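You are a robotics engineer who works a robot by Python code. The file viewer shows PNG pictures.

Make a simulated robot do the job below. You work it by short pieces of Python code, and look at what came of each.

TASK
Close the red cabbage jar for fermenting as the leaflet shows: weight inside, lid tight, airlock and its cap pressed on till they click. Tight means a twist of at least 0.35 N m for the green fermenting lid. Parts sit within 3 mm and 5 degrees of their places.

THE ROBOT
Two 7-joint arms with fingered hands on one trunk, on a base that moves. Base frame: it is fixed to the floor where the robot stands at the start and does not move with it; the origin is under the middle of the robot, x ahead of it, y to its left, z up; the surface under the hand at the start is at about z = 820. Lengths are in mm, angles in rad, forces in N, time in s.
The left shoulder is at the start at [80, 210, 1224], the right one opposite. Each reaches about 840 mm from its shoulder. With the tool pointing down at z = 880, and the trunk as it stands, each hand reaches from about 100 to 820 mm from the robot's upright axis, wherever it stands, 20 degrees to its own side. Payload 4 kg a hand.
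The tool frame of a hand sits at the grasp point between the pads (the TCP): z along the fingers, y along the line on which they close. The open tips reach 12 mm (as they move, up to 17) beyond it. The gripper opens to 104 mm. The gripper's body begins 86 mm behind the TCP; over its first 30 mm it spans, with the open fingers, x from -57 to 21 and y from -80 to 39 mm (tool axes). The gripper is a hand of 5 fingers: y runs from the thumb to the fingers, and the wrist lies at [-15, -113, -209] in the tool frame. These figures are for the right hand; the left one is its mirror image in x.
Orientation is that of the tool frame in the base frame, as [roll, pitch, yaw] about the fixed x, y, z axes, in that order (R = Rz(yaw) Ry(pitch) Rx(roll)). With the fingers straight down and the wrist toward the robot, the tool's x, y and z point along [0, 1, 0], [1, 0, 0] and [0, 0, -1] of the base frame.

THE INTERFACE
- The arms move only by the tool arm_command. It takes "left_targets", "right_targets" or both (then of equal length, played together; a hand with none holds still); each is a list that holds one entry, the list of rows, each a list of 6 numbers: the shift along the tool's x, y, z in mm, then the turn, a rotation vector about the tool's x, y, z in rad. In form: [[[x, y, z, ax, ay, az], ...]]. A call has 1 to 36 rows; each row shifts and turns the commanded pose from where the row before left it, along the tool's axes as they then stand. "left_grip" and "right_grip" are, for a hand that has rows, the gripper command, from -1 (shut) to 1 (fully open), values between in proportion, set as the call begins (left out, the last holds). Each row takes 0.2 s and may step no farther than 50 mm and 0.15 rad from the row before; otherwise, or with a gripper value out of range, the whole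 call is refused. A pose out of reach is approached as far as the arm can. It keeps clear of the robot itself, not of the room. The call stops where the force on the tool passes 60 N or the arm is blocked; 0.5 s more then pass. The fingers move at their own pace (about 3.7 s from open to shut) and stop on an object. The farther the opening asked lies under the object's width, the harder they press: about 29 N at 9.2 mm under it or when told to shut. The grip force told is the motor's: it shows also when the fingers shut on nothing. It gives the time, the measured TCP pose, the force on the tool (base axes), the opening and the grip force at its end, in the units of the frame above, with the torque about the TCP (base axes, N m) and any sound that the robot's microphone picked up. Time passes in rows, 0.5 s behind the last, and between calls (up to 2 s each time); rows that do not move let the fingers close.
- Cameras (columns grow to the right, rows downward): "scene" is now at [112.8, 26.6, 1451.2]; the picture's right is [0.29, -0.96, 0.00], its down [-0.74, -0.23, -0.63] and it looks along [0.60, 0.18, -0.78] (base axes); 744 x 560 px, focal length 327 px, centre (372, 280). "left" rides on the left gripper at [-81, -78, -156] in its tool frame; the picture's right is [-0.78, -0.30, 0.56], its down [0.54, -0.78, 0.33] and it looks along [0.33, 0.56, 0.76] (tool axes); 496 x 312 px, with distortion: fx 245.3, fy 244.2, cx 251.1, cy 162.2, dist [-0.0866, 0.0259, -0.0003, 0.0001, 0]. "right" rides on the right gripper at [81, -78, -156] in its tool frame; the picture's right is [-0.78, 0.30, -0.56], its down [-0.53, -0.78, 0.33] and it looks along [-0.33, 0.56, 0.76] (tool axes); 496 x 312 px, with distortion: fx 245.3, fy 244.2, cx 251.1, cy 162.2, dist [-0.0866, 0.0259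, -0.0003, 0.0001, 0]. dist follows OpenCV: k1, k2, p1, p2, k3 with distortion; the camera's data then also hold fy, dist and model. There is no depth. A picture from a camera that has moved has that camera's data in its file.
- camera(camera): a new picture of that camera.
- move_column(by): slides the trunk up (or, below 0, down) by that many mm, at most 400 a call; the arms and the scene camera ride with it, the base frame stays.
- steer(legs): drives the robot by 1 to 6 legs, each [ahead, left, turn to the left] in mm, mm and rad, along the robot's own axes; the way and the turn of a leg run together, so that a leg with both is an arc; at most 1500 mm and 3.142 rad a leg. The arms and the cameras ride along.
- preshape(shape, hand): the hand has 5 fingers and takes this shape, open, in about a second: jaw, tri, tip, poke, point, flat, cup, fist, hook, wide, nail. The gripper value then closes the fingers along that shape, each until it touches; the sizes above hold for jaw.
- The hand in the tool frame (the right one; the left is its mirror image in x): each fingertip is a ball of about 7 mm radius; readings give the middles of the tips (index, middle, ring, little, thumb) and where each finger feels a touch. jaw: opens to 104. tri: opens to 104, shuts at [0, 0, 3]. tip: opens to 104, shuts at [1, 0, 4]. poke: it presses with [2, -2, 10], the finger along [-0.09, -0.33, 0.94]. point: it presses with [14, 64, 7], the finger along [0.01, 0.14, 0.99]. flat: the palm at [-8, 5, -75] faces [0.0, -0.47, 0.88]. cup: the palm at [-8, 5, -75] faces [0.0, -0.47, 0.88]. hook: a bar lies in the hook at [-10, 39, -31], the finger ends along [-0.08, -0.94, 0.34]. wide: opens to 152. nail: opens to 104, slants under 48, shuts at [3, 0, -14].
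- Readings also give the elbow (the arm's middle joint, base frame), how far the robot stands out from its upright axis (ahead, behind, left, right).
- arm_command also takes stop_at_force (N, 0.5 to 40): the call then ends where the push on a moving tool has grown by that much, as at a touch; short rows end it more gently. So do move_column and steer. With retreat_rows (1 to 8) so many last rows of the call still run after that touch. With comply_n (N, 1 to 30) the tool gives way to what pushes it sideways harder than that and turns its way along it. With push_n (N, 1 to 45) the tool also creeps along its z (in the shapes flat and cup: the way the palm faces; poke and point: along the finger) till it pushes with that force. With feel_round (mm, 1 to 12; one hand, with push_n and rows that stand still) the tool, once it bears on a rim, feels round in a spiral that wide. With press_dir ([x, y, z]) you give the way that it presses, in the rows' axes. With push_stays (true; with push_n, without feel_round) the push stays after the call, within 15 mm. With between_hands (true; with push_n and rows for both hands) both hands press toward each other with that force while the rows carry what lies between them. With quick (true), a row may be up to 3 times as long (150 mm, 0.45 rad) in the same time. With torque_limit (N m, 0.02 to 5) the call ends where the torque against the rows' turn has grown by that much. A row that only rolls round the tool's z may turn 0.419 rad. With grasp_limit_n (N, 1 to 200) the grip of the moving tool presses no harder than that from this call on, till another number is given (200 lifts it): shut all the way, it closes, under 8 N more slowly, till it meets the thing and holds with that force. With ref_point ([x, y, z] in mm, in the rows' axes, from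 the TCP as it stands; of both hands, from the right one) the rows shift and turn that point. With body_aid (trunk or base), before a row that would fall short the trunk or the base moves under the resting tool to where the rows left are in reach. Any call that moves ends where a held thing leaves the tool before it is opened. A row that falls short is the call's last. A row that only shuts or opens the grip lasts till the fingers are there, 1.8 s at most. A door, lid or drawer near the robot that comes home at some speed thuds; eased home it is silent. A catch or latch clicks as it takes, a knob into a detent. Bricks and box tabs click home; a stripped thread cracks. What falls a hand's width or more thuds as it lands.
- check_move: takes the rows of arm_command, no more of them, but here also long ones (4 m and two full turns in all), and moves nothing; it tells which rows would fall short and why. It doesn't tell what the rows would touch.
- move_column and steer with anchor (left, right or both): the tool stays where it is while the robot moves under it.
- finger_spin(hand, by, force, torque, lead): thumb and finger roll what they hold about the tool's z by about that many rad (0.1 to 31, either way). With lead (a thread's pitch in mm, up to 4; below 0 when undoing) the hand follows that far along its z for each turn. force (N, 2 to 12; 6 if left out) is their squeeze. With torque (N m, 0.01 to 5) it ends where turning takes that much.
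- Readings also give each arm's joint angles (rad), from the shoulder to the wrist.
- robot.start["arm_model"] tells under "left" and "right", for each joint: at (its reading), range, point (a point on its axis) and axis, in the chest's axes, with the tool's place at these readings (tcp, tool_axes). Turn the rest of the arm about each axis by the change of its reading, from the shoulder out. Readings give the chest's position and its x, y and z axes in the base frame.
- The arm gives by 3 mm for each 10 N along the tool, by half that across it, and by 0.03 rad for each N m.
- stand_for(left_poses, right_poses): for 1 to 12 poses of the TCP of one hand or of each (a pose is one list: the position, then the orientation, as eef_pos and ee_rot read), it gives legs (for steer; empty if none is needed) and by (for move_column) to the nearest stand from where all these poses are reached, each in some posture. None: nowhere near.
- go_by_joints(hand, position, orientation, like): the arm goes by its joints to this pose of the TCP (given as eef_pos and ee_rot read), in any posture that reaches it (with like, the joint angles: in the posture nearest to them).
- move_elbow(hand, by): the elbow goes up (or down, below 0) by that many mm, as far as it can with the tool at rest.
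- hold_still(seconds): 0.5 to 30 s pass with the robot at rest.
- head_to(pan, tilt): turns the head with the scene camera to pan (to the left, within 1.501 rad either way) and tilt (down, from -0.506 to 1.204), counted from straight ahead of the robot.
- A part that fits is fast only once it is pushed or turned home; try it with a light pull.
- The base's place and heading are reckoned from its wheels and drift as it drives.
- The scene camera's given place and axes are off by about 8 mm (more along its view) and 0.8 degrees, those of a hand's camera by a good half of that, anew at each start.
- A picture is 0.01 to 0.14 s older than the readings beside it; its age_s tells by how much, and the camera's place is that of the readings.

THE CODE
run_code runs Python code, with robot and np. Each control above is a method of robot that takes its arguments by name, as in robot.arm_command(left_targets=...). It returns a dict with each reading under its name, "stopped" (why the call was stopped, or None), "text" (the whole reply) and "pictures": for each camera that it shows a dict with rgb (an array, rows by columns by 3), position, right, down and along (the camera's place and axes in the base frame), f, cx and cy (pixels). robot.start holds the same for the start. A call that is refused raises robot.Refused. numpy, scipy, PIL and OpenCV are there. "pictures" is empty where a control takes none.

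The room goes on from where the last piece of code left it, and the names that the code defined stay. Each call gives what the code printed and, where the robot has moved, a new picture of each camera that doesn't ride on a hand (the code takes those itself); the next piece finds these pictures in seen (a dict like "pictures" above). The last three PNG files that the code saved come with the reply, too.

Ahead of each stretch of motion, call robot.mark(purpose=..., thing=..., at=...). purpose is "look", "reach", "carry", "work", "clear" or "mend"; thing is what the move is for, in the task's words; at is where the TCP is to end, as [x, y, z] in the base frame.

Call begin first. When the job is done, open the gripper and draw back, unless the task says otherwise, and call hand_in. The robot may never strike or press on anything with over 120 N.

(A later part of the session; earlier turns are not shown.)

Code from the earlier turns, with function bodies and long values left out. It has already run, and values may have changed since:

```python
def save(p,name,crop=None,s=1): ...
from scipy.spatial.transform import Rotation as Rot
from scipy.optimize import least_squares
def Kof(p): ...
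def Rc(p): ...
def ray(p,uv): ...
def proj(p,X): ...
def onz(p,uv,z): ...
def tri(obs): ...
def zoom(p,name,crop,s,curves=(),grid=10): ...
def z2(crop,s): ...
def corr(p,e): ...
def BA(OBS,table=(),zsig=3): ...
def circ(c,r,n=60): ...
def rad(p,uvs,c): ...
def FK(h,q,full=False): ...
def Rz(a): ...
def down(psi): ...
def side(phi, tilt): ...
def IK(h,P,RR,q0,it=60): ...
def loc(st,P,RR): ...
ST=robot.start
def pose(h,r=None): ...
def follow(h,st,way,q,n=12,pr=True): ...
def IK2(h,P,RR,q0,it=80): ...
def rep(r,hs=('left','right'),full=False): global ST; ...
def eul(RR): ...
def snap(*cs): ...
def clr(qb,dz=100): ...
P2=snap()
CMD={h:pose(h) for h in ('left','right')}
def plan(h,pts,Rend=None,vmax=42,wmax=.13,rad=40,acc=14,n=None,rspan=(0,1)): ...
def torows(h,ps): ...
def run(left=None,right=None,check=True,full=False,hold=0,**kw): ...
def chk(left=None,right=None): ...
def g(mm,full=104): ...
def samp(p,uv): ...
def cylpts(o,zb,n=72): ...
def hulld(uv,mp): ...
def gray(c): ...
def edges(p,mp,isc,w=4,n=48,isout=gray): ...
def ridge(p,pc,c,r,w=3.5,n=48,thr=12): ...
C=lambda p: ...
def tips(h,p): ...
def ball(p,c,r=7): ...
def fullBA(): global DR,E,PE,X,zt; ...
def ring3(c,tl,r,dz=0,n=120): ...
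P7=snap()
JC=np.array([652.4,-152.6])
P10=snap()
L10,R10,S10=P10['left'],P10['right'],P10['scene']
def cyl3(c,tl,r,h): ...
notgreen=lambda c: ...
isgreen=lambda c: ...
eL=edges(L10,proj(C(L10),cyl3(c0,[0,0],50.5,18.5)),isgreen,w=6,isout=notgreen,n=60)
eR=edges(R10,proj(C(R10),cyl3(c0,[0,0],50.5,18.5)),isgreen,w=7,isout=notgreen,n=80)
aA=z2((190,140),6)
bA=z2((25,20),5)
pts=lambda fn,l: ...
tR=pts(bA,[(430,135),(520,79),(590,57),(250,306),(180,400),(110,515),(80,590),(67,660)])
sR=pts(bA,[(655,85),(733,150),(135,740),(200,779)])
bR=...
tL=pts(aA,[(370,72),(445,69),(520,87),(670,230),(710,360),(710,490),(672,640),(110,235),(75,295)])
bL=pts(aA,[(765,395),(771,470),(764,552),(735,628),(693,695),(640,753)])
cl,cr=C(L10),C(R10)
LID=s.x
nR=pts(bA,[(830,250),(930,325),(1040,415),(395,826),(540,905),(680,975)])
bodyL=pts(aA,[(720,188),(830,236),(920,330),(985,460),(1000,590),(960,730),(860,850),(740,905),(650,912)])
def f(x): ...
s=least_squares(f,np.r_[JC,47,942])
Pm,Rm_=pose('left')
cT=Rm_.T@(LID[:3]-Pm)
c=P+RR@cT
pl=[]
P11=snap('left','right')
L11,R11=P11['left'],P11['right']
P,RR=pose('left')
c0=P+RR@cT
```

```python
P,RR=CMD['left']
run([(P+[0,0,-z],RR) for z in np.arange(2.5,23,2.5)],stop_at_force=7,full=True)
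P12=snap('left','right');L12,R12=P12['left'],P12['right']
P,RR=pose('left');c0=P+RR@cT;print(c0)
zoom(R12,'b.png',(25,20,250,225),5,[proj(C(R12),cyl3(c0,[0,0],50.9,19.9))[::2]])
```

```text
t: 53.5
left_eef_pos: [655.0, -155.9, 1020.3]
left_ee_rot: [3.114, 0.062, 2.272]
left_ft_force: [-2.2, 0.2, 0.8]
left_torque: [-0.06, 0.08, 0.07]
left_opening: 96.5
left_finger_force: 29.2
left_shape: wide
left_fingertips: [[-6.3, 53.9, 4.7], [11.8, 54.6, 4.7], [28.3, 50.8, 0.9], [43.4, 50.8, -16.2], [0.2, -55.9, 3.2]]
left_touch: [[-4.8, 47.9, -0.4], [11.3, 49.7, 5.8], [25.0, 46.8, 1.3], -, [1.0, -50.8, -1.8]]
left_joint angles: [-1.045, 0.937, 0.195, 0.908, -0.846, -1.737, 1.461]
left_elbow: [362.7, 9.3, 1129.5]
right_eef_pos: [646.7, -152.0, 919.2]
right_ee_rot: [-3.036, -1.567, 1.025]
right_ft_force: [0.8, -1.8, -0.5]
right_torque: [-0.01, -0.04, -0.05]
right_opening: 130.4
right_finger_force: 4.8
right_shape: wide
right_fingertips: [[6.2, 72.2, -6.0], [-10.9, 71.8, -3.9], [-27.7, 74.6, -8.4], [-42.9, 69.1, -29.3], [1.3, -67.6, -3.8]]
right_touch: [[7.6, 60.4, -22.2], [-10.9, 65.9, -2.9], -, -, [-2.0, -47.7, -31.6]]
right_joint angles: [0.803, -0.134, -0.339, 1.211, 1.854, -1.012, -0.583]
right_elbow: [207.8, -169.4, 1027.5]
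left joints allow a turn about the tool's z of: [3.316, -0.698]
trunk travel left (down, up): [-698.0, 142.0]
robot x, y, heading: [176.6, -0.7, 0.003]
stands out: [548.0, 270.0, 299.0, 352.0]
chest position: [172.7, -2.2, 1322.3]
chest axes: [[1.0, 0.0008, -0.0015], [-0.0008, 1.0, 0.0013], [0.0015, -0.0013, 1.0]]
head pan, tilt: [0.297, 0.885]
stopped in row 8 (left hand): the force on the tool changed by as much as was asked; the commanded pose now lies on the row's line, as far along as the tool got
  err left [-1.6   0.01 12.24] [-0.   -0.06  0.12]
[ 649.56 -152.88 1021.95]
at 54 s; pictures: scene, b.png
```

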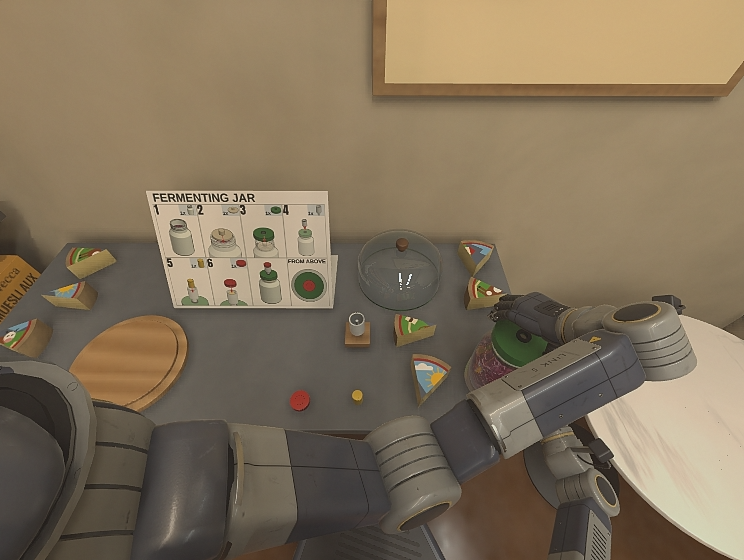

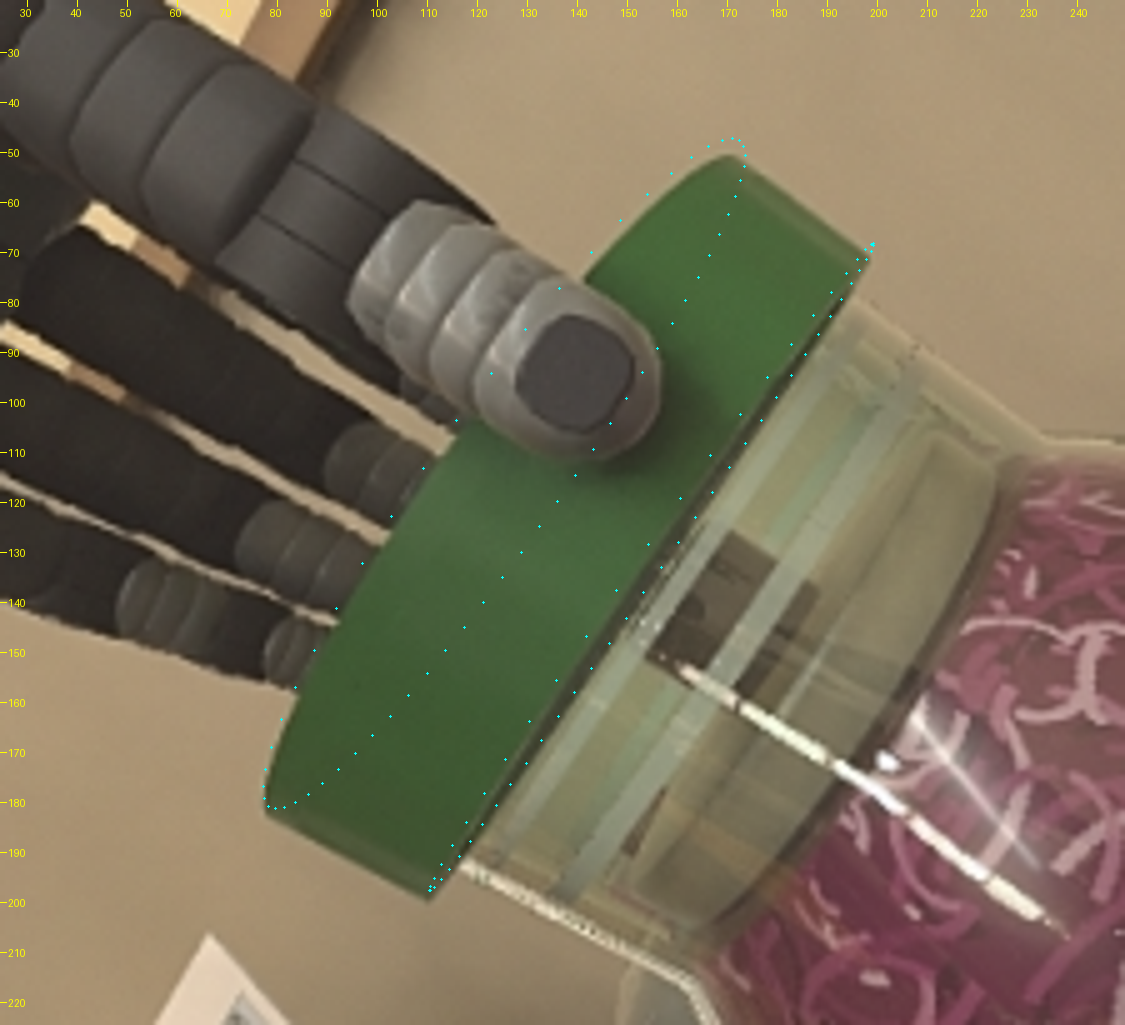

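```python
def turnplan(cT,angs,dz=0):
    P,RR=CMD['left'];c=P+RR@cT;out=[]
    for a in angs:
        r=Rz(a)@RR;out.append((c+[0,0,dz*a/angs[-1]]-r@cT,r))
    return out
def prof(total,step):
    N=int(np.ceil(abs(total)/step))+1;i=np.arange(N);w=np.minimum(np.minimum(i+1,N-i)/2,1);return np.cumsum(w)/w.sum()*total
cT=np.array([5.8,-1.6,0])
pl=turnplan(cT,prof(-np.radians(165),.125));chk(pl)
robot.mark(purpose='work',thing='green fermenting lid',at=pl[-1][0].tolist())
run(pl,push_n=6,torque_limit=.55,full=True)
P13=snap('left','right');L13,R13=P13['left'],P13['right']
zoom(R13,'b.png',(25,20,330,290),4);save(L13,'a.png',None,2)
```

```text
every row is in reach
left fingertips at the last pose, as now bent (base frame): [[611.0, -190.0, 1017.0], [625.0, -200.0, 1015.0], [640.0, -207.0, 1018.0], [654.0, -216.0, 1034.0], [679.0, -103.0, 1014.0]]
t: 58.9
left_eef_pos: [646.1, -147.2, 1017.0]
left_ee_rot: [3.112, 0.067, -0.604]
left_ft_force: [-2.5, 3.5, 6.6]
left_torque: [0.05, 0.0, 0.09]
left_opening: 96.3
left_finger_force: 29.2
left_shape: wide
left_fingertips: [[-7.3, 54.5, 4.1], [11.0, 53.1, 4.7], [27.8, 50.2, 0.9], [43.4, 50.8, -16.2], [0.6, -57.2, 1.8]]
left_touch: [[-5.8, 47.0, -0.7], [9.4, 48.9, 5.4], [24.9, 45.1, 1.3], -, [-0.1, -50.2, -3.2]]
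left_joint angles: [-0.524, 1.117, 0.021, 0.552, 0.66, -1.754, -1.539]
left_elbow: [474.6, 77.8, 1172.3]
right_eef_pos: [647.3, -151.8, 918.8]
right_ee_rot: [2.912, -1.565, 1.359]
right_ft_force: [0.4, -4.2, -0.3]
right_torque: [-0.17, -0.05, -0.05]
right_opening: 127.4
right_finger_force: 5.7
right_shape: wide
right_fingertips: [[6.7, 70.8, -5.7], [-11.2, 70.5, -3.2], [-27.7, 74.6, -8.4], [-43.8, 66.4, -25.9], [0.1, -65.7, -1.3]]
right_touch: [[6.8, 59.2, -20.9], [-11.4, 65.9, -2.2], -, [-44.8, 47.5, -38.5], [-0.9, -48.4, -28.2]]
right_joint angles: [0.805, -0.133, -0.335, 1.211, 1.852, -1.014, -0.585]
right_elbow: [207.8, -169.4, 1027.5]
left joints allow a turn about the tool's z of: [0.175, -3.491]
trunk travel left (down, up): [-698.0, 142.0]
robot x, y, heading: [176.7, -0.7, 0.003]
stands out: [624.0, 270.0, 297.0, 353.0]
chest position: [173.1, -1.7, 1322.4]
chest axes: [[1.0, 0.0007, -0.0017], [-0.0007, 1.0, 0.0009], [0.0017, -0.0009, 1.0]]
head pan, tilt: [0.297, 0.885]
  err left [ 1.72  3.32 -3.3 ] [0.07 0.3  0.22]
at 59 s; pictures: scene, b.png, a.png
```

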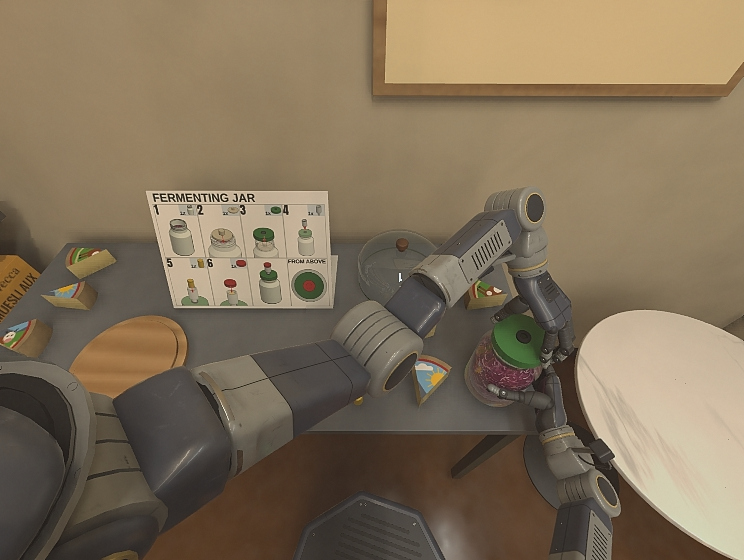

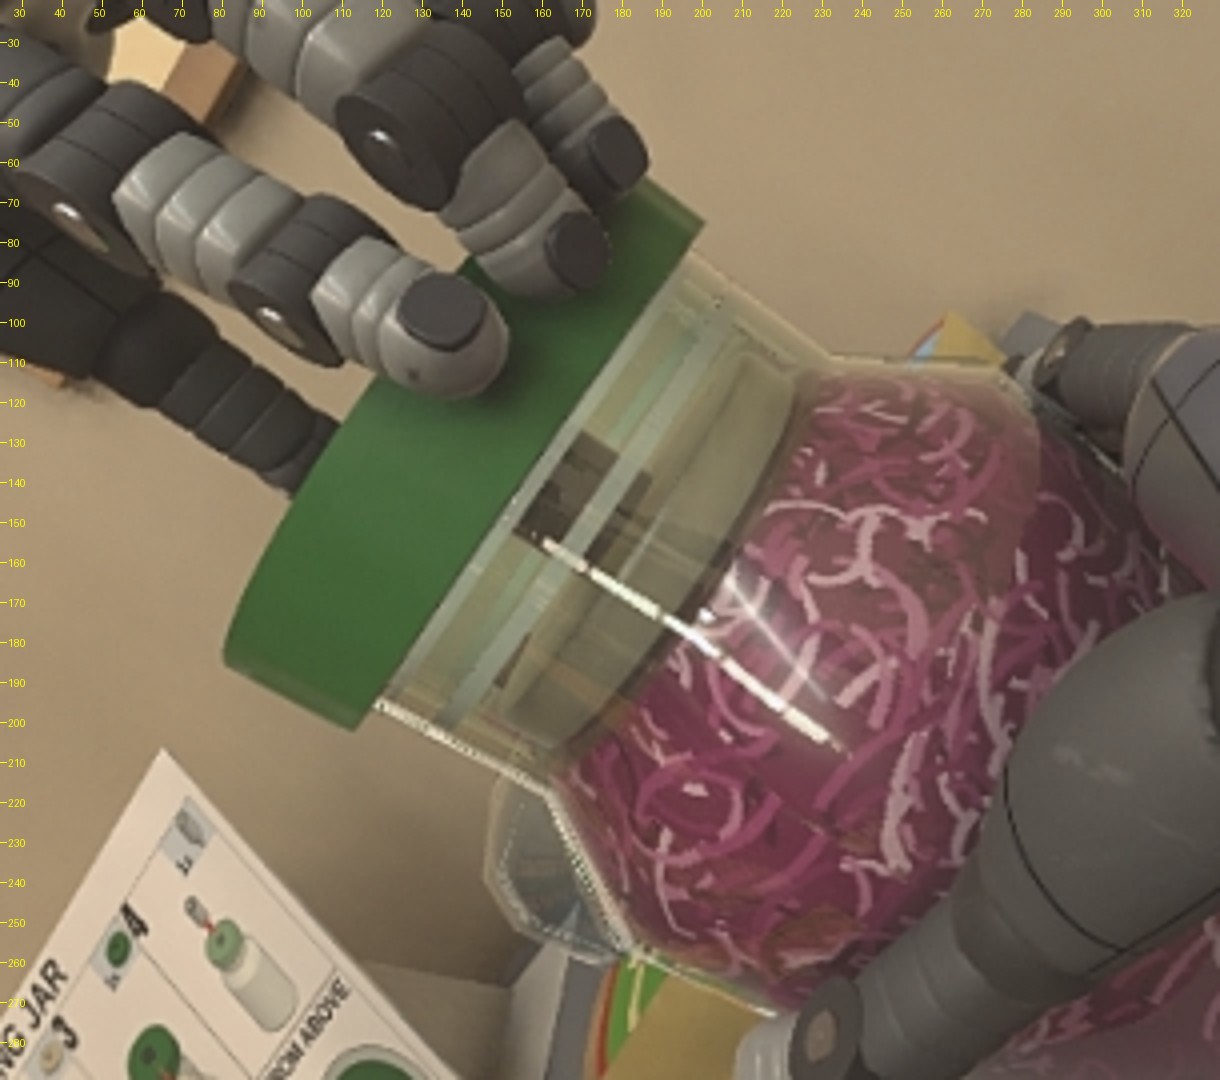

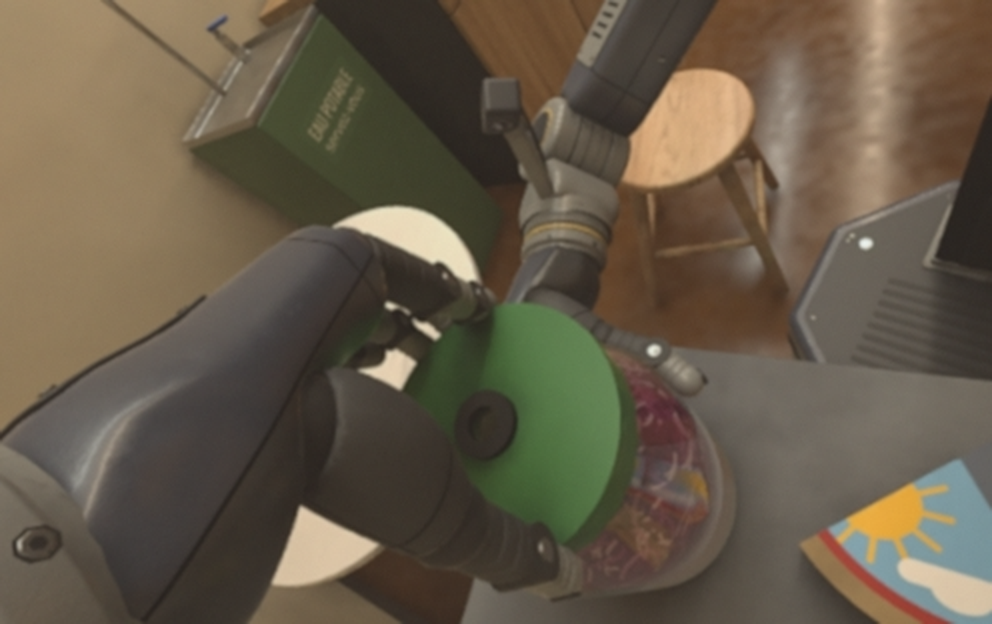

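```python
P,RR=CMD['left'];cJ=P+RR@[5.6,-2,0];print(cJ)
run([(P+[0,0,2],RR)],left_grip=g(122,152),hold=3)
assert ST['left_opening']>112
CMD['left']=pose('left')
P14=snap('left','right','scene')
def fitlid(PP,c0,fix=True):
    ob=[]
    for it in range(2):
        ob=[(C(p),edges(p,proj(C(p),cyl3(c0,[0,0],50.7,19.3)),isgreen,w=4 if p['cam']=='scene' else 7,isout=notgreen,n=70)) for p in PP]
        ob=[o for o in ob if len(o[1])>3]
        f=lambda x:np.concatenate([hulld(e,proj(c,cyl3(x[:3],x[3:5],50.7,19.3)))-.3 for c,e in ob]+[x[3:5]*(3000 if fix else 1)])
        s=least_squares(f,np.r_[c0,0,0],loss='cauchy',f_scale=.8,x_scale='jac');c0=s.x[:3]
    print('lid',s.x[:3],np.degrees(s.x[3:]),[len(e) for c,e in ob],np.median(abs(s.fun)));return s.x[:3]
cL=fitlid(P14.values(),np.r_[cJ[:2],1018.5])
```

```text
[ 651.83 -148.73 1016.57]
t 60.1 stopped None {'left_mean force': [-0.36, 0.21, 0.46], 'right_mean force': [1.23, -4.94, 0.07], 'right_touch': [[5.4, 63.1, -5.7], [-11.1, 64.1, -1.9], None, [-43.8, 48.4, -37.6], [-0.5, -57.7, -7.1]], "left joints allow a turn about the tool's z of": [0.175, -3.491]}
  left [646.7, -149.7, 1017.7] [3.107, 0.063, -0.612] F [0.4, -0.7, -0.5] T [-0.03, 0.01, 0.0] open 120.4 0.1 q [-0.524, 1.114, 0.023, 0.557, 0.663, -1.758, -1.55]
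  err left [ 0.6 -2.5 -1.3] [-0.37 -0.02 -0.44]
lid [ 650.09 -150.15 1019.97] [ 0. -0.] [44, 56, 27] 0.8339039377296331
at 60 s; pictures: scene
```

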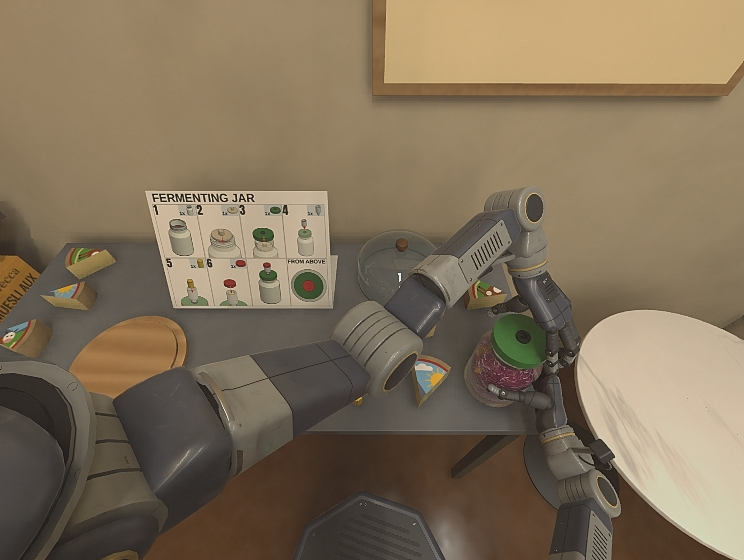

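```python
cT=np.array([5.6,-1,0])
def swingback(cE,psi,step=.145):
    P,RR=CMD['left'];c=P+RR@cT;Re=down(psi)
    psi0=np.degrees(np.arctan2(RR[1,1],RR[0,1]));tilt=Rot.from_matrix(down(psi0).T@RR).as_rotvec()
    A=prof(np.radians(psi-psi0),step);out=[]
    for a in A:
        t=a/A[-1];r=down(psi0+np.degrees(a))@Rot.from_rotvec(tilt*(1-t)).as_matrix()
        out.append((c*(1-t)+np.array(cE)*t-r@cT,r))
    return out
pl=swingback([650.8,-149.8,1015],40);chk(pl)
robot.mark(purpose='work',thing='green fermenting lid',at=pl[-1][0].tolist())
run(pl)
P15=snap('left','right');cL=fitlid(P15.values(),cL)
P,RR=pose('left');print(RR.T@(cL-P))
```

```text
every row is in reach
left fingertips at the last pose, as now bent (base frame): [[710.0, -115.0, 1016.0], [700.0, -101.0, 1016.0], [689.0, -88.0, 1020.0], [675.0, -82.0, 1037.0], [603.0, -199.0, 1018.0]]
t 64.8 stopped None {'right_touch': [[5.9, 63.2, -5.6], [-11.3, 63.9, -1.2], None, [-42.7, 53.7, -28.8], [0.0, -57.6, -3.7]], "left joints allow a turn about the tool's z of": [3.142, -0.524]}
  left [654.2, -153.8, 1015.9] [3.135, 0.001, 2.27] F [-0.1, -0.6, 0.0] T [-0.01, 0.05, -0.01] open 117.7 0.1 q [-1.009, 0.965, 0.141, 0.845, -0.789, -1.768, 1.454]
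  err left [-0.97 -0.35  0.9 ] [ 0.2  -0.33  0.06]
lid [ 651.46 -150.78 1020.37] [-0. -0.] [43, 52] 0.8508728926022513
[ 4.07 -0.12 -4.48]
at 65 s; pictures: scene
```

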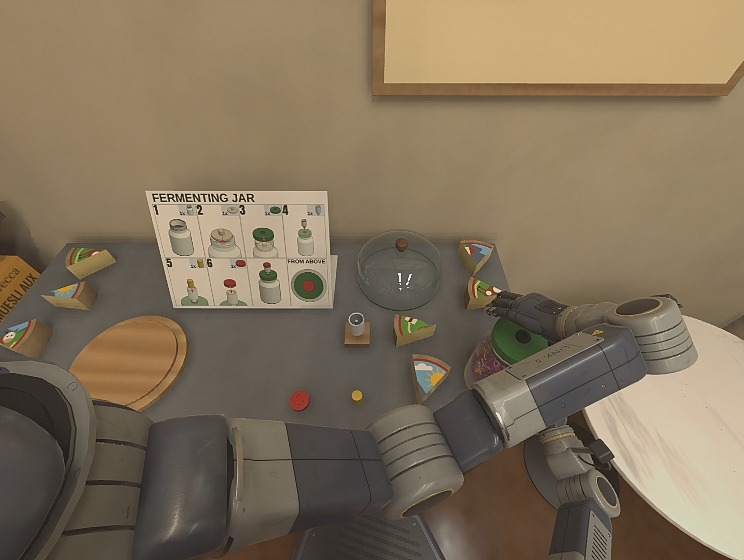

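```python
run([],left_grip=-1,hold=1)
print(ST['left_fingertips'])
CMD['left']=pose('left')
cT=np.array([4.6,-1,0])
st_=np.r_[.06,[.125]*9,.1,.08,[.06]*24];print(np.degrees(st_.sum()))
pl=turnplan(cT,-np.cumsum(st_))
robot.mark(purpose='work',thing='green fermenting lid',at=pl[-1][0].tolist())
run(pl,push_n=5,torque_limit=.5,full=True)
P16=snap();L16,R16=P16['left'],P16['right']
zoom(R16,'b.png',(25,20,330,290),4)
cL=fitlid(P16.values(),cL-[0,0,2])
```

```text
t 66.7 stopped None {'left_mean force': [1.15, 0.6, 1.3], 'left_touch': [[-5.3, 47.2, -2.3], [11.3, 48.4, 3.7], [25.6, 44.2, 2.1], None, [-0.5, -52.5, -2.9]], 'right_mean force': [0.54, -5.34, -0.07], 'right_touch': [[6.7, 62.7, -5.9], [-10.8, 63.7, -2.0], None, [-43.8, 47.9, -36.2], [-0.3, -57.5, -5.0]], "left joints allow a turn about the tool's z of": [3.142, -0.524]}
  left [655.3, -154.0, 1016.3] [3.135, 0.005, 2.268] F [2.4, 0.5, 4.3] T [-0.02, -0.08, -0.07] open 96.0 29.3 q [-1.007, 0.967, 0.141, 0.85, -0.789, -1.766, 1.447]
  err left [ 0.52 -0.41  0.94] [-0.06 -0.34 -0.08]
[[-6.4, 54.1, 4.0], [12.0, 52.6, 3.7], [28.0, 47.8, 0.0], [42.3, 47.7, -14.8], [0.1, -56.8, 2.6]]
160.71466153419595
t: 74.3
left_eef_pos: [643.9, -149.8, 1015.6]
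left_ee_rot: [3.134, 0.009, -0.532]
left_ft_force: [-2.1, -0.4, 5.4]
left_torque: [0.07, -0.05, 0.09]
left_opening: 97.7
left_finger_force: 28.9
left_shape: wide
left_fingertips: [[-6.5, 53.3, 3.1], [10.9, 52.4, 5.0], [27.4, 48.3, -0.6], [42.3, 47.7, -14.8], [0.5, -58.0, 1.7]]
left_touch: [[-4.7, 46.9, -2.0], [10.2, 48.2, 4.9], [25.1, 44.1, 0.9], -, [-0.1, -52.0, -1.1]]
left_joint angles: [-0.52, 1.019, -0.01, 0.738, 0.67, -1.728, -1.457]
left_elbow: [461.8, 89.1, 1149.2]
right_eef_pos: [647.5, -154.2, 919.1]
right_ee_rot: [2.397, -1.563, 1.872]
right_ft_force: [1.6, -4.6, 0.8]
right_torque: [-0.1, -0.15, -0.09]
right_opening: 125.2
right_finger_force: 15.6
right_shape: wide
right_fingertips: [[5.5, 69.1, -3.7], [-11.3, 68.9, -2.9], [-28.1, 73.0, -9.3], [-43.2, 63.2, -23.2], [-0.2, -63.9, -1.5]]
right_touch: [[6.4, 63.2, -6.0], [-10.4, 64.2, -2.5], -, [-44.1, 56.2, -26.9], [0.1, -57.9, -4.5]]
right_joint angles: [0.806, -0.133, -0.335, 1.211, 1.855, -1.014, -0.59]
right_elbow: [208.1, -169.3, 1028.8]
left joints allow a turn about the tool's z of: [0.349, -3.491]
trunk travel left (down, up): [-698.0, 142.0]
robot x, y, heading: [176.7, -0.7, 0.003]
stands out: [604.0, 270.0, 296.0, 354.0]
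chest position: [174.1, -2.2, 1323.7]
chest axes: [[1.0, 0.0007, -0.0019], [-0.0007, 1.0, 0.0016], [0.0019, -0.0016, 1.0]]
head pan, tilt: [0.297, 0.885]
  err left [-3.22 -0.18 -0.7 ] [0.07 0.23 0.29]
lid [ 651.17 -151.77 1017.58] [ 0. -0.] [17, 39, 47] 0.5783474599340253
at 74 s; pictures: scene, b.png
```

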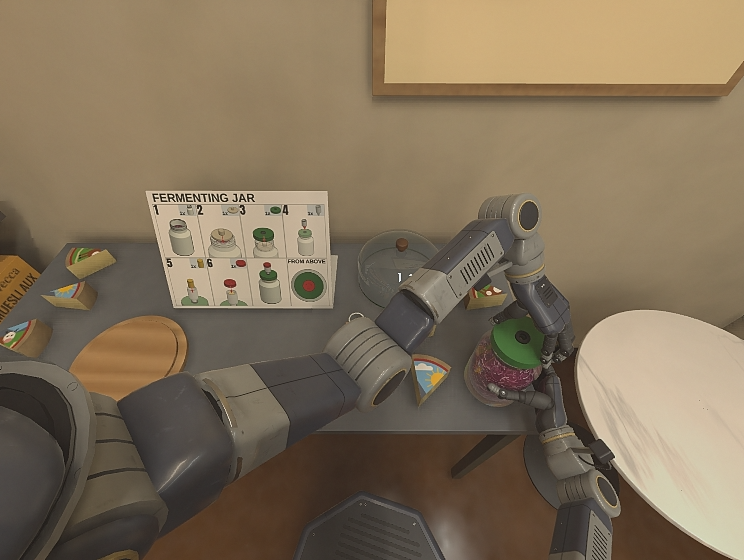

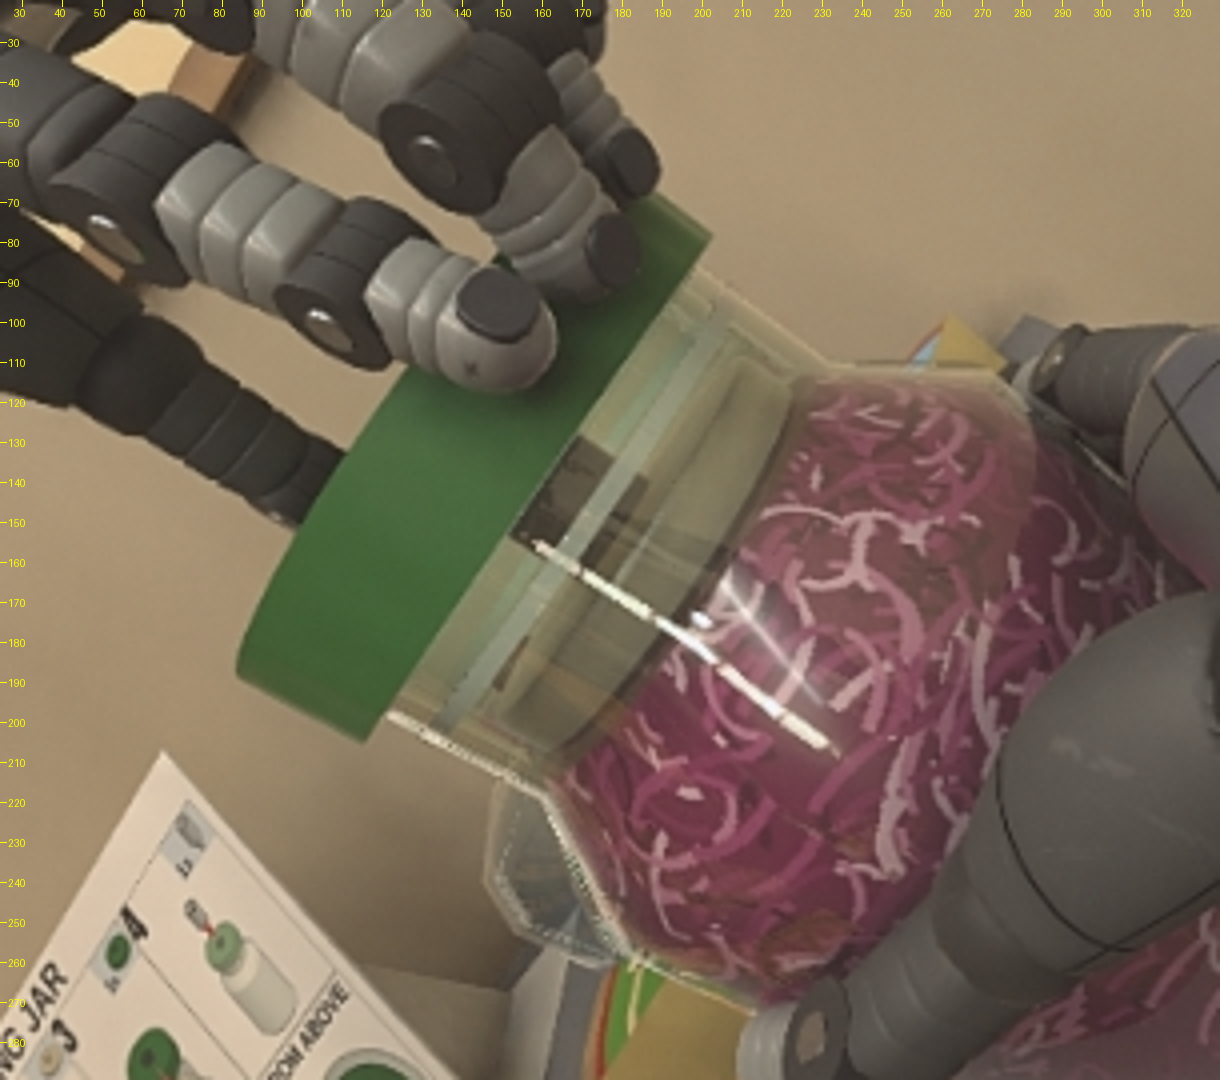

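```python
def stroke(cL,step=.082):
    global cT
    P,RR=CMD['left']
    robot.mark(purpose='work',thing='green fermenting lid',at=P.tolist())
    run([(P+[0,0,1.5],RR)],left_grip=g(120,152),hold=3)
    assert ST['left_opening']>112
    CMD['left']=pose('left')
    cT=np.array([5,-1.5,0])
    run(swingback(np.r_[cL[:2],cL[2]-4.5],40))
    run([],left_grip=-1,hold=1)
    assert ST['left_finger_force']>24 and 92<ST['left_opening']<101
    CMD['left']=pose('left')
    tp=np.array([t for t in ST['left_touch'] if t is not None])[:,:2]
    PP=snap('left','right');c=fitlid(PP.values(),cL);P,RR=pose('left');cT=RR.T@(c-P);cT[2]=0
    cT[1]=least_squares(lambda y:np.hypot(tp[:,0]-cT[0],tp[:,1]-y[0])-y[1],[0,50]).x[0];print('cT',cT)
    assert np.linalg.norm(cT-[5,-1.5,0])<4
    pl=turnplan(cT,-np.cumsum(np.r_[step/2,[step]*34,step/2]))
    run(pl,push_n=5,torque_limit=.5,full=True)
stroke(np.array([650.8,-151.3,1017.5]))
P17=snap();zoom(P17['right'],'b.png',(25,20,330,290),4)
cL=fitlid(P17.values(),cL-[0,0,2])
```

```text
t 75.6 stopped None {'left_mean force': [-0.69, -0.46, 0.38], 'right_mean force': [0.62, -4.87, -0.03], 'right_touch': [[6.4, 63.7, -5.6], [-10.4, 63.9, -1.6], None, [-44.6, 55.2, -27.2], [0.6, -57.5, -3.9]], "left joints allow a turn about the tool's z of": [0.349, -3.491]}
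  left [645.6, -150.1, 1013.9] [3.137, 0.011, -0.533] F [0.8, 0.0, -0.3] T [0.02, -0.02, 0.03] open 122.4 0.1 q [-0.518, 1.019, -0.01, 0.738, 0.67, -1.728, -1.459]
  err left [ 1.7 -0.3 -3.2] [ 0.21  0.01 -0.06]
t 80.3 stopped None {'right_touch': [[5.5, 63.4, -6.2], [-11.4, 64.6, -2.0], None, [-44.0, 55.4, -26.9], [-0.4, -58.3, -4.1]], "left joints allow a turn about the tool's z of": [3.142, -0.524]}
  left [655.5, -154.5, 1013.7] [-3.14, -0.004, 2.268] F [0.4, -0.5, 0.6] T [0.0, -0.03, 0.02] open 120.0 0.0 q [-0.981, 0.963, 0.086, 0.845, -0.731, -1.782, 1.459]
  err left [ 0.34 -0.33  0.7 ] [ 0.12  0.22 -0.05]
t 82.0 stopped None {'left_mean force': [0.22, -0.09, 1.02], 'left_touch': [[-6.7, 48.8, 0.3], [10.5, 49.9, 3.9], [25.9, 45.0, 1.4], None, [-0.4, -51.0, -1.6]], 'right_mean force': [1.23, -4.93, -0.15], 'right_touch': [[6.3, 63.7, -5.4], [-11.1, 64.0, -1.2], None, [-44.2, 55.1, -26.7], [-0.2, -57.9, -5.6]], "left joints allow a turn about the tool's z of": [3.142, -0.524]}
  left [655.9, -152.8, 1015.0] [-3.13, -0.001, 2.264] F [1.3, -0.2, 2.7] T [-0.23, 0.28, -0.03] open 95.9 28.8 q [-0.979, 0.963, 0.087, 0.852, -0.726, -1.782, 1.452]
  err left [0.6  1.5  1.72] [-0.43  0.46 -0.26]
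lid [ 650.1  -152.88 1017.27] [0. 0.] [39, 55] 0.72879564375203
cT [ 3.65 -0.52  0.  ]
t: 89.7
left_eef_pos: [648.1, -147.5, 1012.7]
left_ee_rot: [-3.119, -0.004, -0.607]
left_ft_force: [-5.6, 2.1, 5.6]
left_torque: [0.07, -0.1, 0.09]
left_opening: 94.4
left_finger_force: 29.5
left_shape: wide
left_fingertips: [[-7.1, 53.0, 3.4], [9.9, 53.8, 4.1], [27.2, 48.6, -0.1], [44.3, 57.7, -19.9], [-0.4, -57.3, 1.3]]
left_touch: [[-5.4, 48.8, 1.5], [8.9, 49.9, 3.7], [25.7, 45.0, 0.8], -, [-0.3, -50.6, -0.8]]
left_joint angles: [-0.504, 1.052, -0.082, 0.681, 0.705, -1.724, -1.52]
left_elbow: [471.6, 90.9, 1156.6]
right_eef_pos: [646.0, -152.3, 919.3]
right_ee_rot: [2.669, -1.566, 1.601]
right_ft_force: [2.2, -3.6, 0.3]
right_torque: [-0.07, -0.15, -0.11]
right_opening: 125.3
right_finger_force: 16.0
right_shape: wide
right_fingertips: [[6.5, 69.0, -3.9], [-11.3, 68.9, -2.9], [-28.1, 73.0, -9.3], [-43.2, 63.2, -23.2], [-0.2, -63.9, -1.5]]
right_touch: [[6.2, 63.0, -5.3], [-11.1, 64.5, -1.7], -, [-44.1, 56.1, -26.9], [0.0, -57.9, -4.1]]
right_joint angles: [0.805, -0.133, -0.337, 1.21, 1.857, -1.012, -0.588]
right_elbow: [206.4, -170.9, 1030.0]
left joints allow a turn about the tool's z of: [0.349, -3.491]
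trunk travel left (down, up): [-698.0, 142.0]
robot x, y, heading: [176.7, -0.7, 0.005]
stands out: [607.0, 270.0, 297.0, 352.0]
chest position: [172.7, -0.4, 1323.6]
chest axes: [[1.0, 0.0009, -0.0012], [-0.0009, 1.0, 0.0008], [0.0012, -0.0008, 1.0]]
head pan, tilt: [0.297, 0.885]
  err left [-1.78  1.17 -2.3 ] [ 0.42 -0.5  -0.06]
lid [ 650.73 -149.27 1015.54] [0. 0.] [21, 39, 31] 0.5477584558320359
at 90 s; pictures: scene, b.png
```

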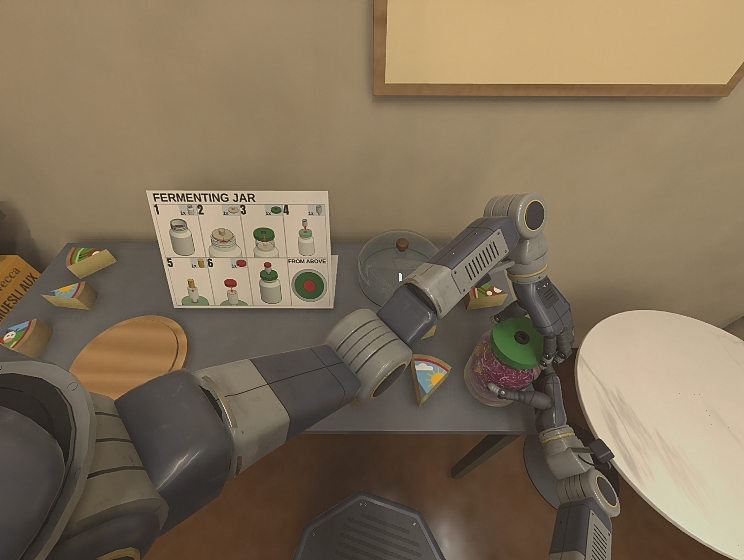

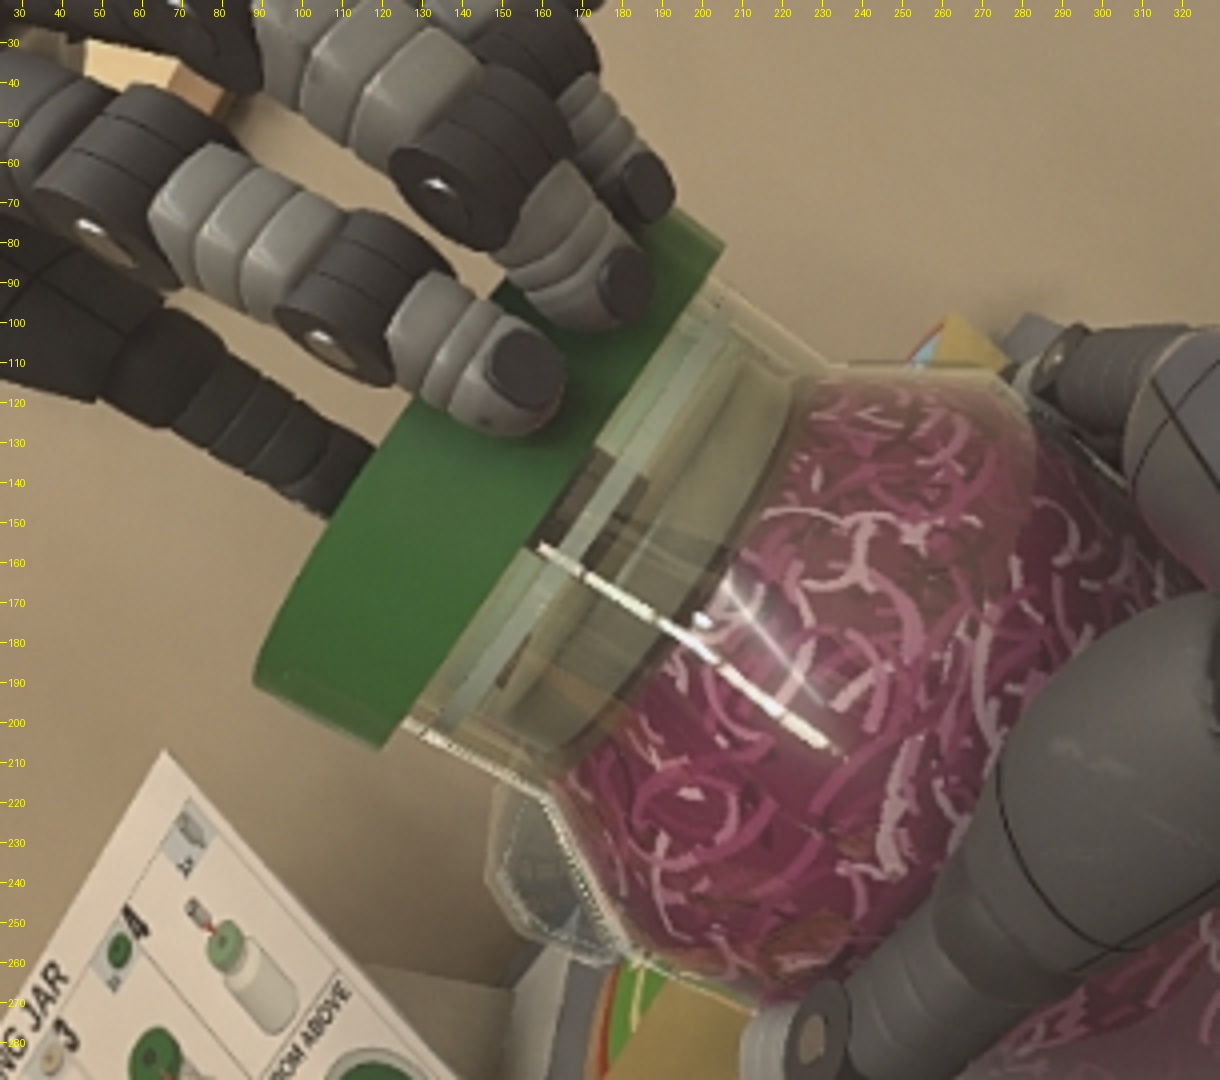

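```python
stroke(np.array([650.5,-151.3,1016.3]))
P18=snap();zoom(P18['right'],'b.png',(25,20,330,290),4)
cL=fitlid(P18.values(),cL-[0,0,1.5])
```

```text
t 91.0 stopped None {'left_mean force': [-0.59, 0.25, 0.3], 'right_mean force': [0.6, -1.89, 0.06], 'right_touch': [[6.0, 63.7, -6.7], [-11.3, 63.5, -2.4], None, [-44.9, 56.1, -25.3], [-0.2, -59.1, -3.9]], "left joints allow a turn about the tool's z of": [0.349, -3.491]}
  left [649.0, -149.5, 1012.6] [-3.121, -0.001, -0.604] F [0.4, -1.0, -1.0] T [0.05, 0.0, 0.01] open 116.8 0.0 q [-0.504, 1.056, -0.082, 0.674, 0.703, -1.723, -1.52]
  err left [ 0.9 -2.  -1.6] [0.   0.21 0.17]
t 95.7 stopped None {'right_touch': [[6.6, 62.7, -5.4], [-10.6, 63.7, -1.0], None, [-44.3, 48.2, -35.6], [0.7, -59.4, -5.7]], "left joints allow a turn about the tool's z of": [3.142, -0.524]}
  left [654.8, -153.5, 1012.6] [3.138, 0.001, 2.268] F [0.4, -0.6, 0.8] T [0.0, -0.03, 0.0] open 117.0 0.0 q [-0.96, 0.955, 0.031, 0.85, -0.693, -1.791, 1.48]
  err left [-0.06  0.67  0.8 ] [ 0.09 -0.19 -0.05]
t 97.4 stopped None {'left_mean force': [-0.08, -0.36, 0.82], 'left_touch': [[-6.3, 49.1, 0.1], [10.2, 50.9, 4.3], [26.0, 48.3, 2.5], None, [-1.4, -49.7, -1.5]], 'right_mean force': [0.89, -2.2, 0.0], 'right_touch': [[5.8, 63.3, -6.1], [-10.8, 63.1, -0.4], None, [-43.8, 47.9, -35.6], [-0.1, -59.6, -4.6]], "left joints allow a turn about the tool's z of": [3.142, -0.524]}
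  left [655.1, -153.8, 1013.0] [3.141, 0.003, 2.265] F [0.6, 0.0, 3.7] T [-0.17, 0.09, 0.05] open 96.8 29.4 q [-0.96, 0.956, 0.031, 0.853, -0.689, -1.791, 1.475]
  err left [0.26 0.1  0.88] [-0.15 -0.06 -0.2 ]
lid [ 650.03 -148.69 1015.51] [0. 0.] [38, 45] 0.40892896849710497
cT [7.16 0.41 0.  ]
t: 100.5
left_eef_pos: [648.9, -155.2, 1014.3]
left_ee_rot: [-3.14, 0.01, 1.525]
left_ft_force: [-0.1, -1.0, 2.2]
left_torque: [-0.02, 0.1, 0.44]
left_opening: 97.4
left_finger_force: 29.0
left_shape: wide
left_fingertips: [[-5.5, 55.0, 4.3], [11.1, 55.4, 4.2], [28.3, 51.1, 0.4], [43.1, 58.0, -19.7], [-1.4, -56.3, 3.1]]
left_touch: [[-6.3, 48.3, -1.6], [10.7, 50.7, 4.3], [26.2, 46.7, 2.3], -, [0.4, -49.6, -0.2]]
left_joint angles: [-0.853, 0.709, -0.038, 1.286, -0.435, -1.532, 0.759]
left_elbow: [371.0, 78.5, 1081.4]
right_eef_pos: [646.3, -150.6, 919.3]
right_ee_rot: [2.861, -1.559, 1.408]
right_ft_force: [2.2, -1.1, -0.3]
right_torque: [-0.14, -0.06, -0.07]
right_opening: 124.9
right_finger_force: 15.4
right_shape: wide
right_fingertips: [[6.2, 68.2, -3.9], [-10.9, 69.5, -2.3], [-28.1, 73.0, -9.3], [-42.6, 62.7, -23.1], [-0.2, -63.9, -1.5]]
right_touch: [[6.2, 63.7, -6.2], [-10.9, 62.7, -1.1], -, [-44.5, 48.4, -34.5], [-0.7, -58.8, -3.9]]
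right_joint angles: [0.805, -0.138, -0.337, 1.218, 1.848, -1.009, -0.586]
right_elbow: [206.7, -170.3, 1026.7]
left joints allow a turn about the tool's z of: [2.443, -1.396]
trunk travel left (down, up): [-698.0, 142.0]
robot x, y, heading: [176.7, -0.7, 0.003]
stands out: [555.0, 270.0, 300.0, 352.0]
chest position: [173.5, -1.1, 1323.7]
chest axes: [[1.0, 0.0008, -0.0022], [-0.0008, 1.0, 0.0012], [0.0022, -0.0012, 1.0]]
head pan, tilt: [0.297, 0.885]
stopped in row 11 (left hand): the torque grew by the amount asked; the commanded pose is now the measured one
  err left [  3.73 -11.58   1.3 ] [ -0.08   0.51 122.04]
lid [ 649.16 -147.86 1013.91] [0. 0.] [14, 38, 46] 0.5417290076144183
at 100 s; pictures: scene, b.png
```

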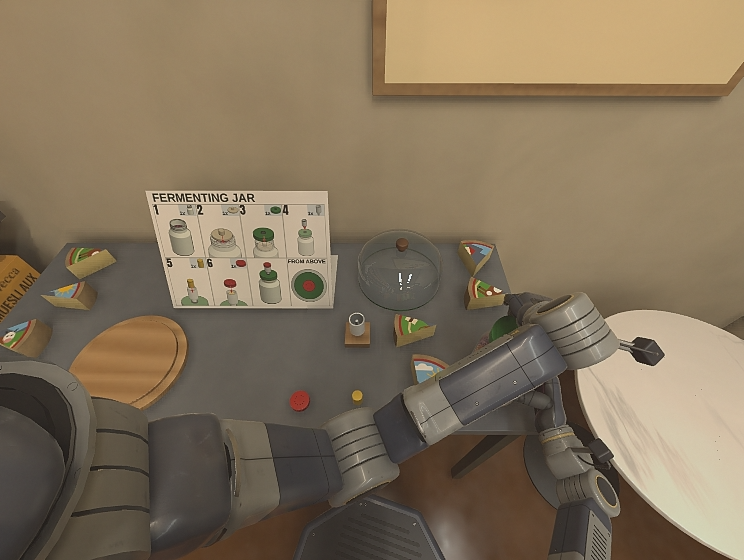

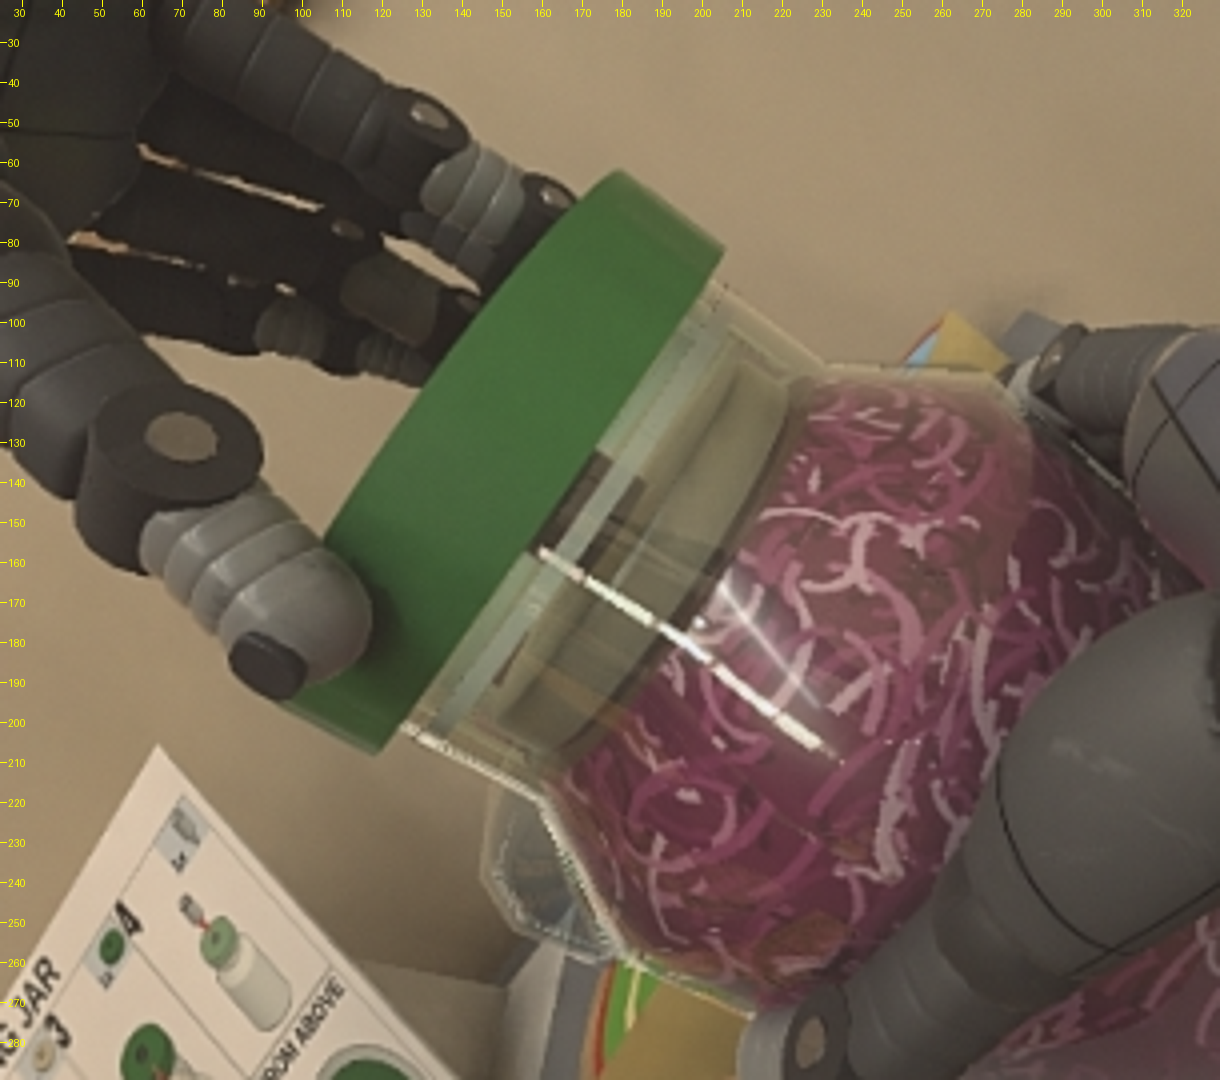

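```python
cT=np.array([6.3,-.3,0])
pl=turnplan(cT,-np.cumsum([.014]*10))
robot.mark(purpose='work',thing='green fermenting lid',at=pl[-1][0].tolist())
r=run(pl,torque_limit=.18);print(r['text'].splitlines()[-2:],r['right_torque'])
P19=snap();cL=fitlid(P19.values(),cL,fix=False)
zoom(P19['right'],'b.png',(25,20,330,290),4)
zoom(P7['scene'],'c.png',(275,195,335,260),14)
zoom(P2['left'],'a.png',(285,80,345,160),12)
```

```text
t 102.0 stopped stopped in row 3 (left hand): the torque grew by the amount asked; the commanded pose is now the measured one {'left_touch': [[-6.6, 49.5, -1.0], [10.9, 51.3, 4.2], [25.8, 47.2, 2.1], None, [0.8, -49.2, 0.6]], 'right_touch': [[6.1, 61.7, -6.0], [-10.7, 63.2, -1.2], None, [-44.1, 47.8, -35.8], [0.2, -58.8, -3.9]], "left joints allow a turn about the tool's z of": [2.443, -1.396], 'stopped in row 3 (left hand)': 'the torque grew by the amount asked; the commanded pose is now the measured one'}
  left [648.5, -155.6, 1014.1] [-3.135, 0.004, 1.512] F [1.1, -0.8, 0.2] T [0.03, 0.02, 0.45] open 95.7 29.1 q [-0.852, 0.71, -0.04, 1.286, -0.426, -1.531, 0.744]
  err left [ 0.48 -0.46 -0.2 ] [0.38 0.24 7.27]
['head pan, tilt: [0.297, 0.885]', 'stopped in row 3 (left hand): the torque grew by the amount asked; the commanded pose is now the measured one'] [-0.11, -0.01, 0.02]
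lid [ 650.49 -148.35 1013.57] [-0.06  0.6 ] [14, 39, 49] 0.42283589555884404
at 102 s; pictures: scene, b.png, c.png, a.png
```

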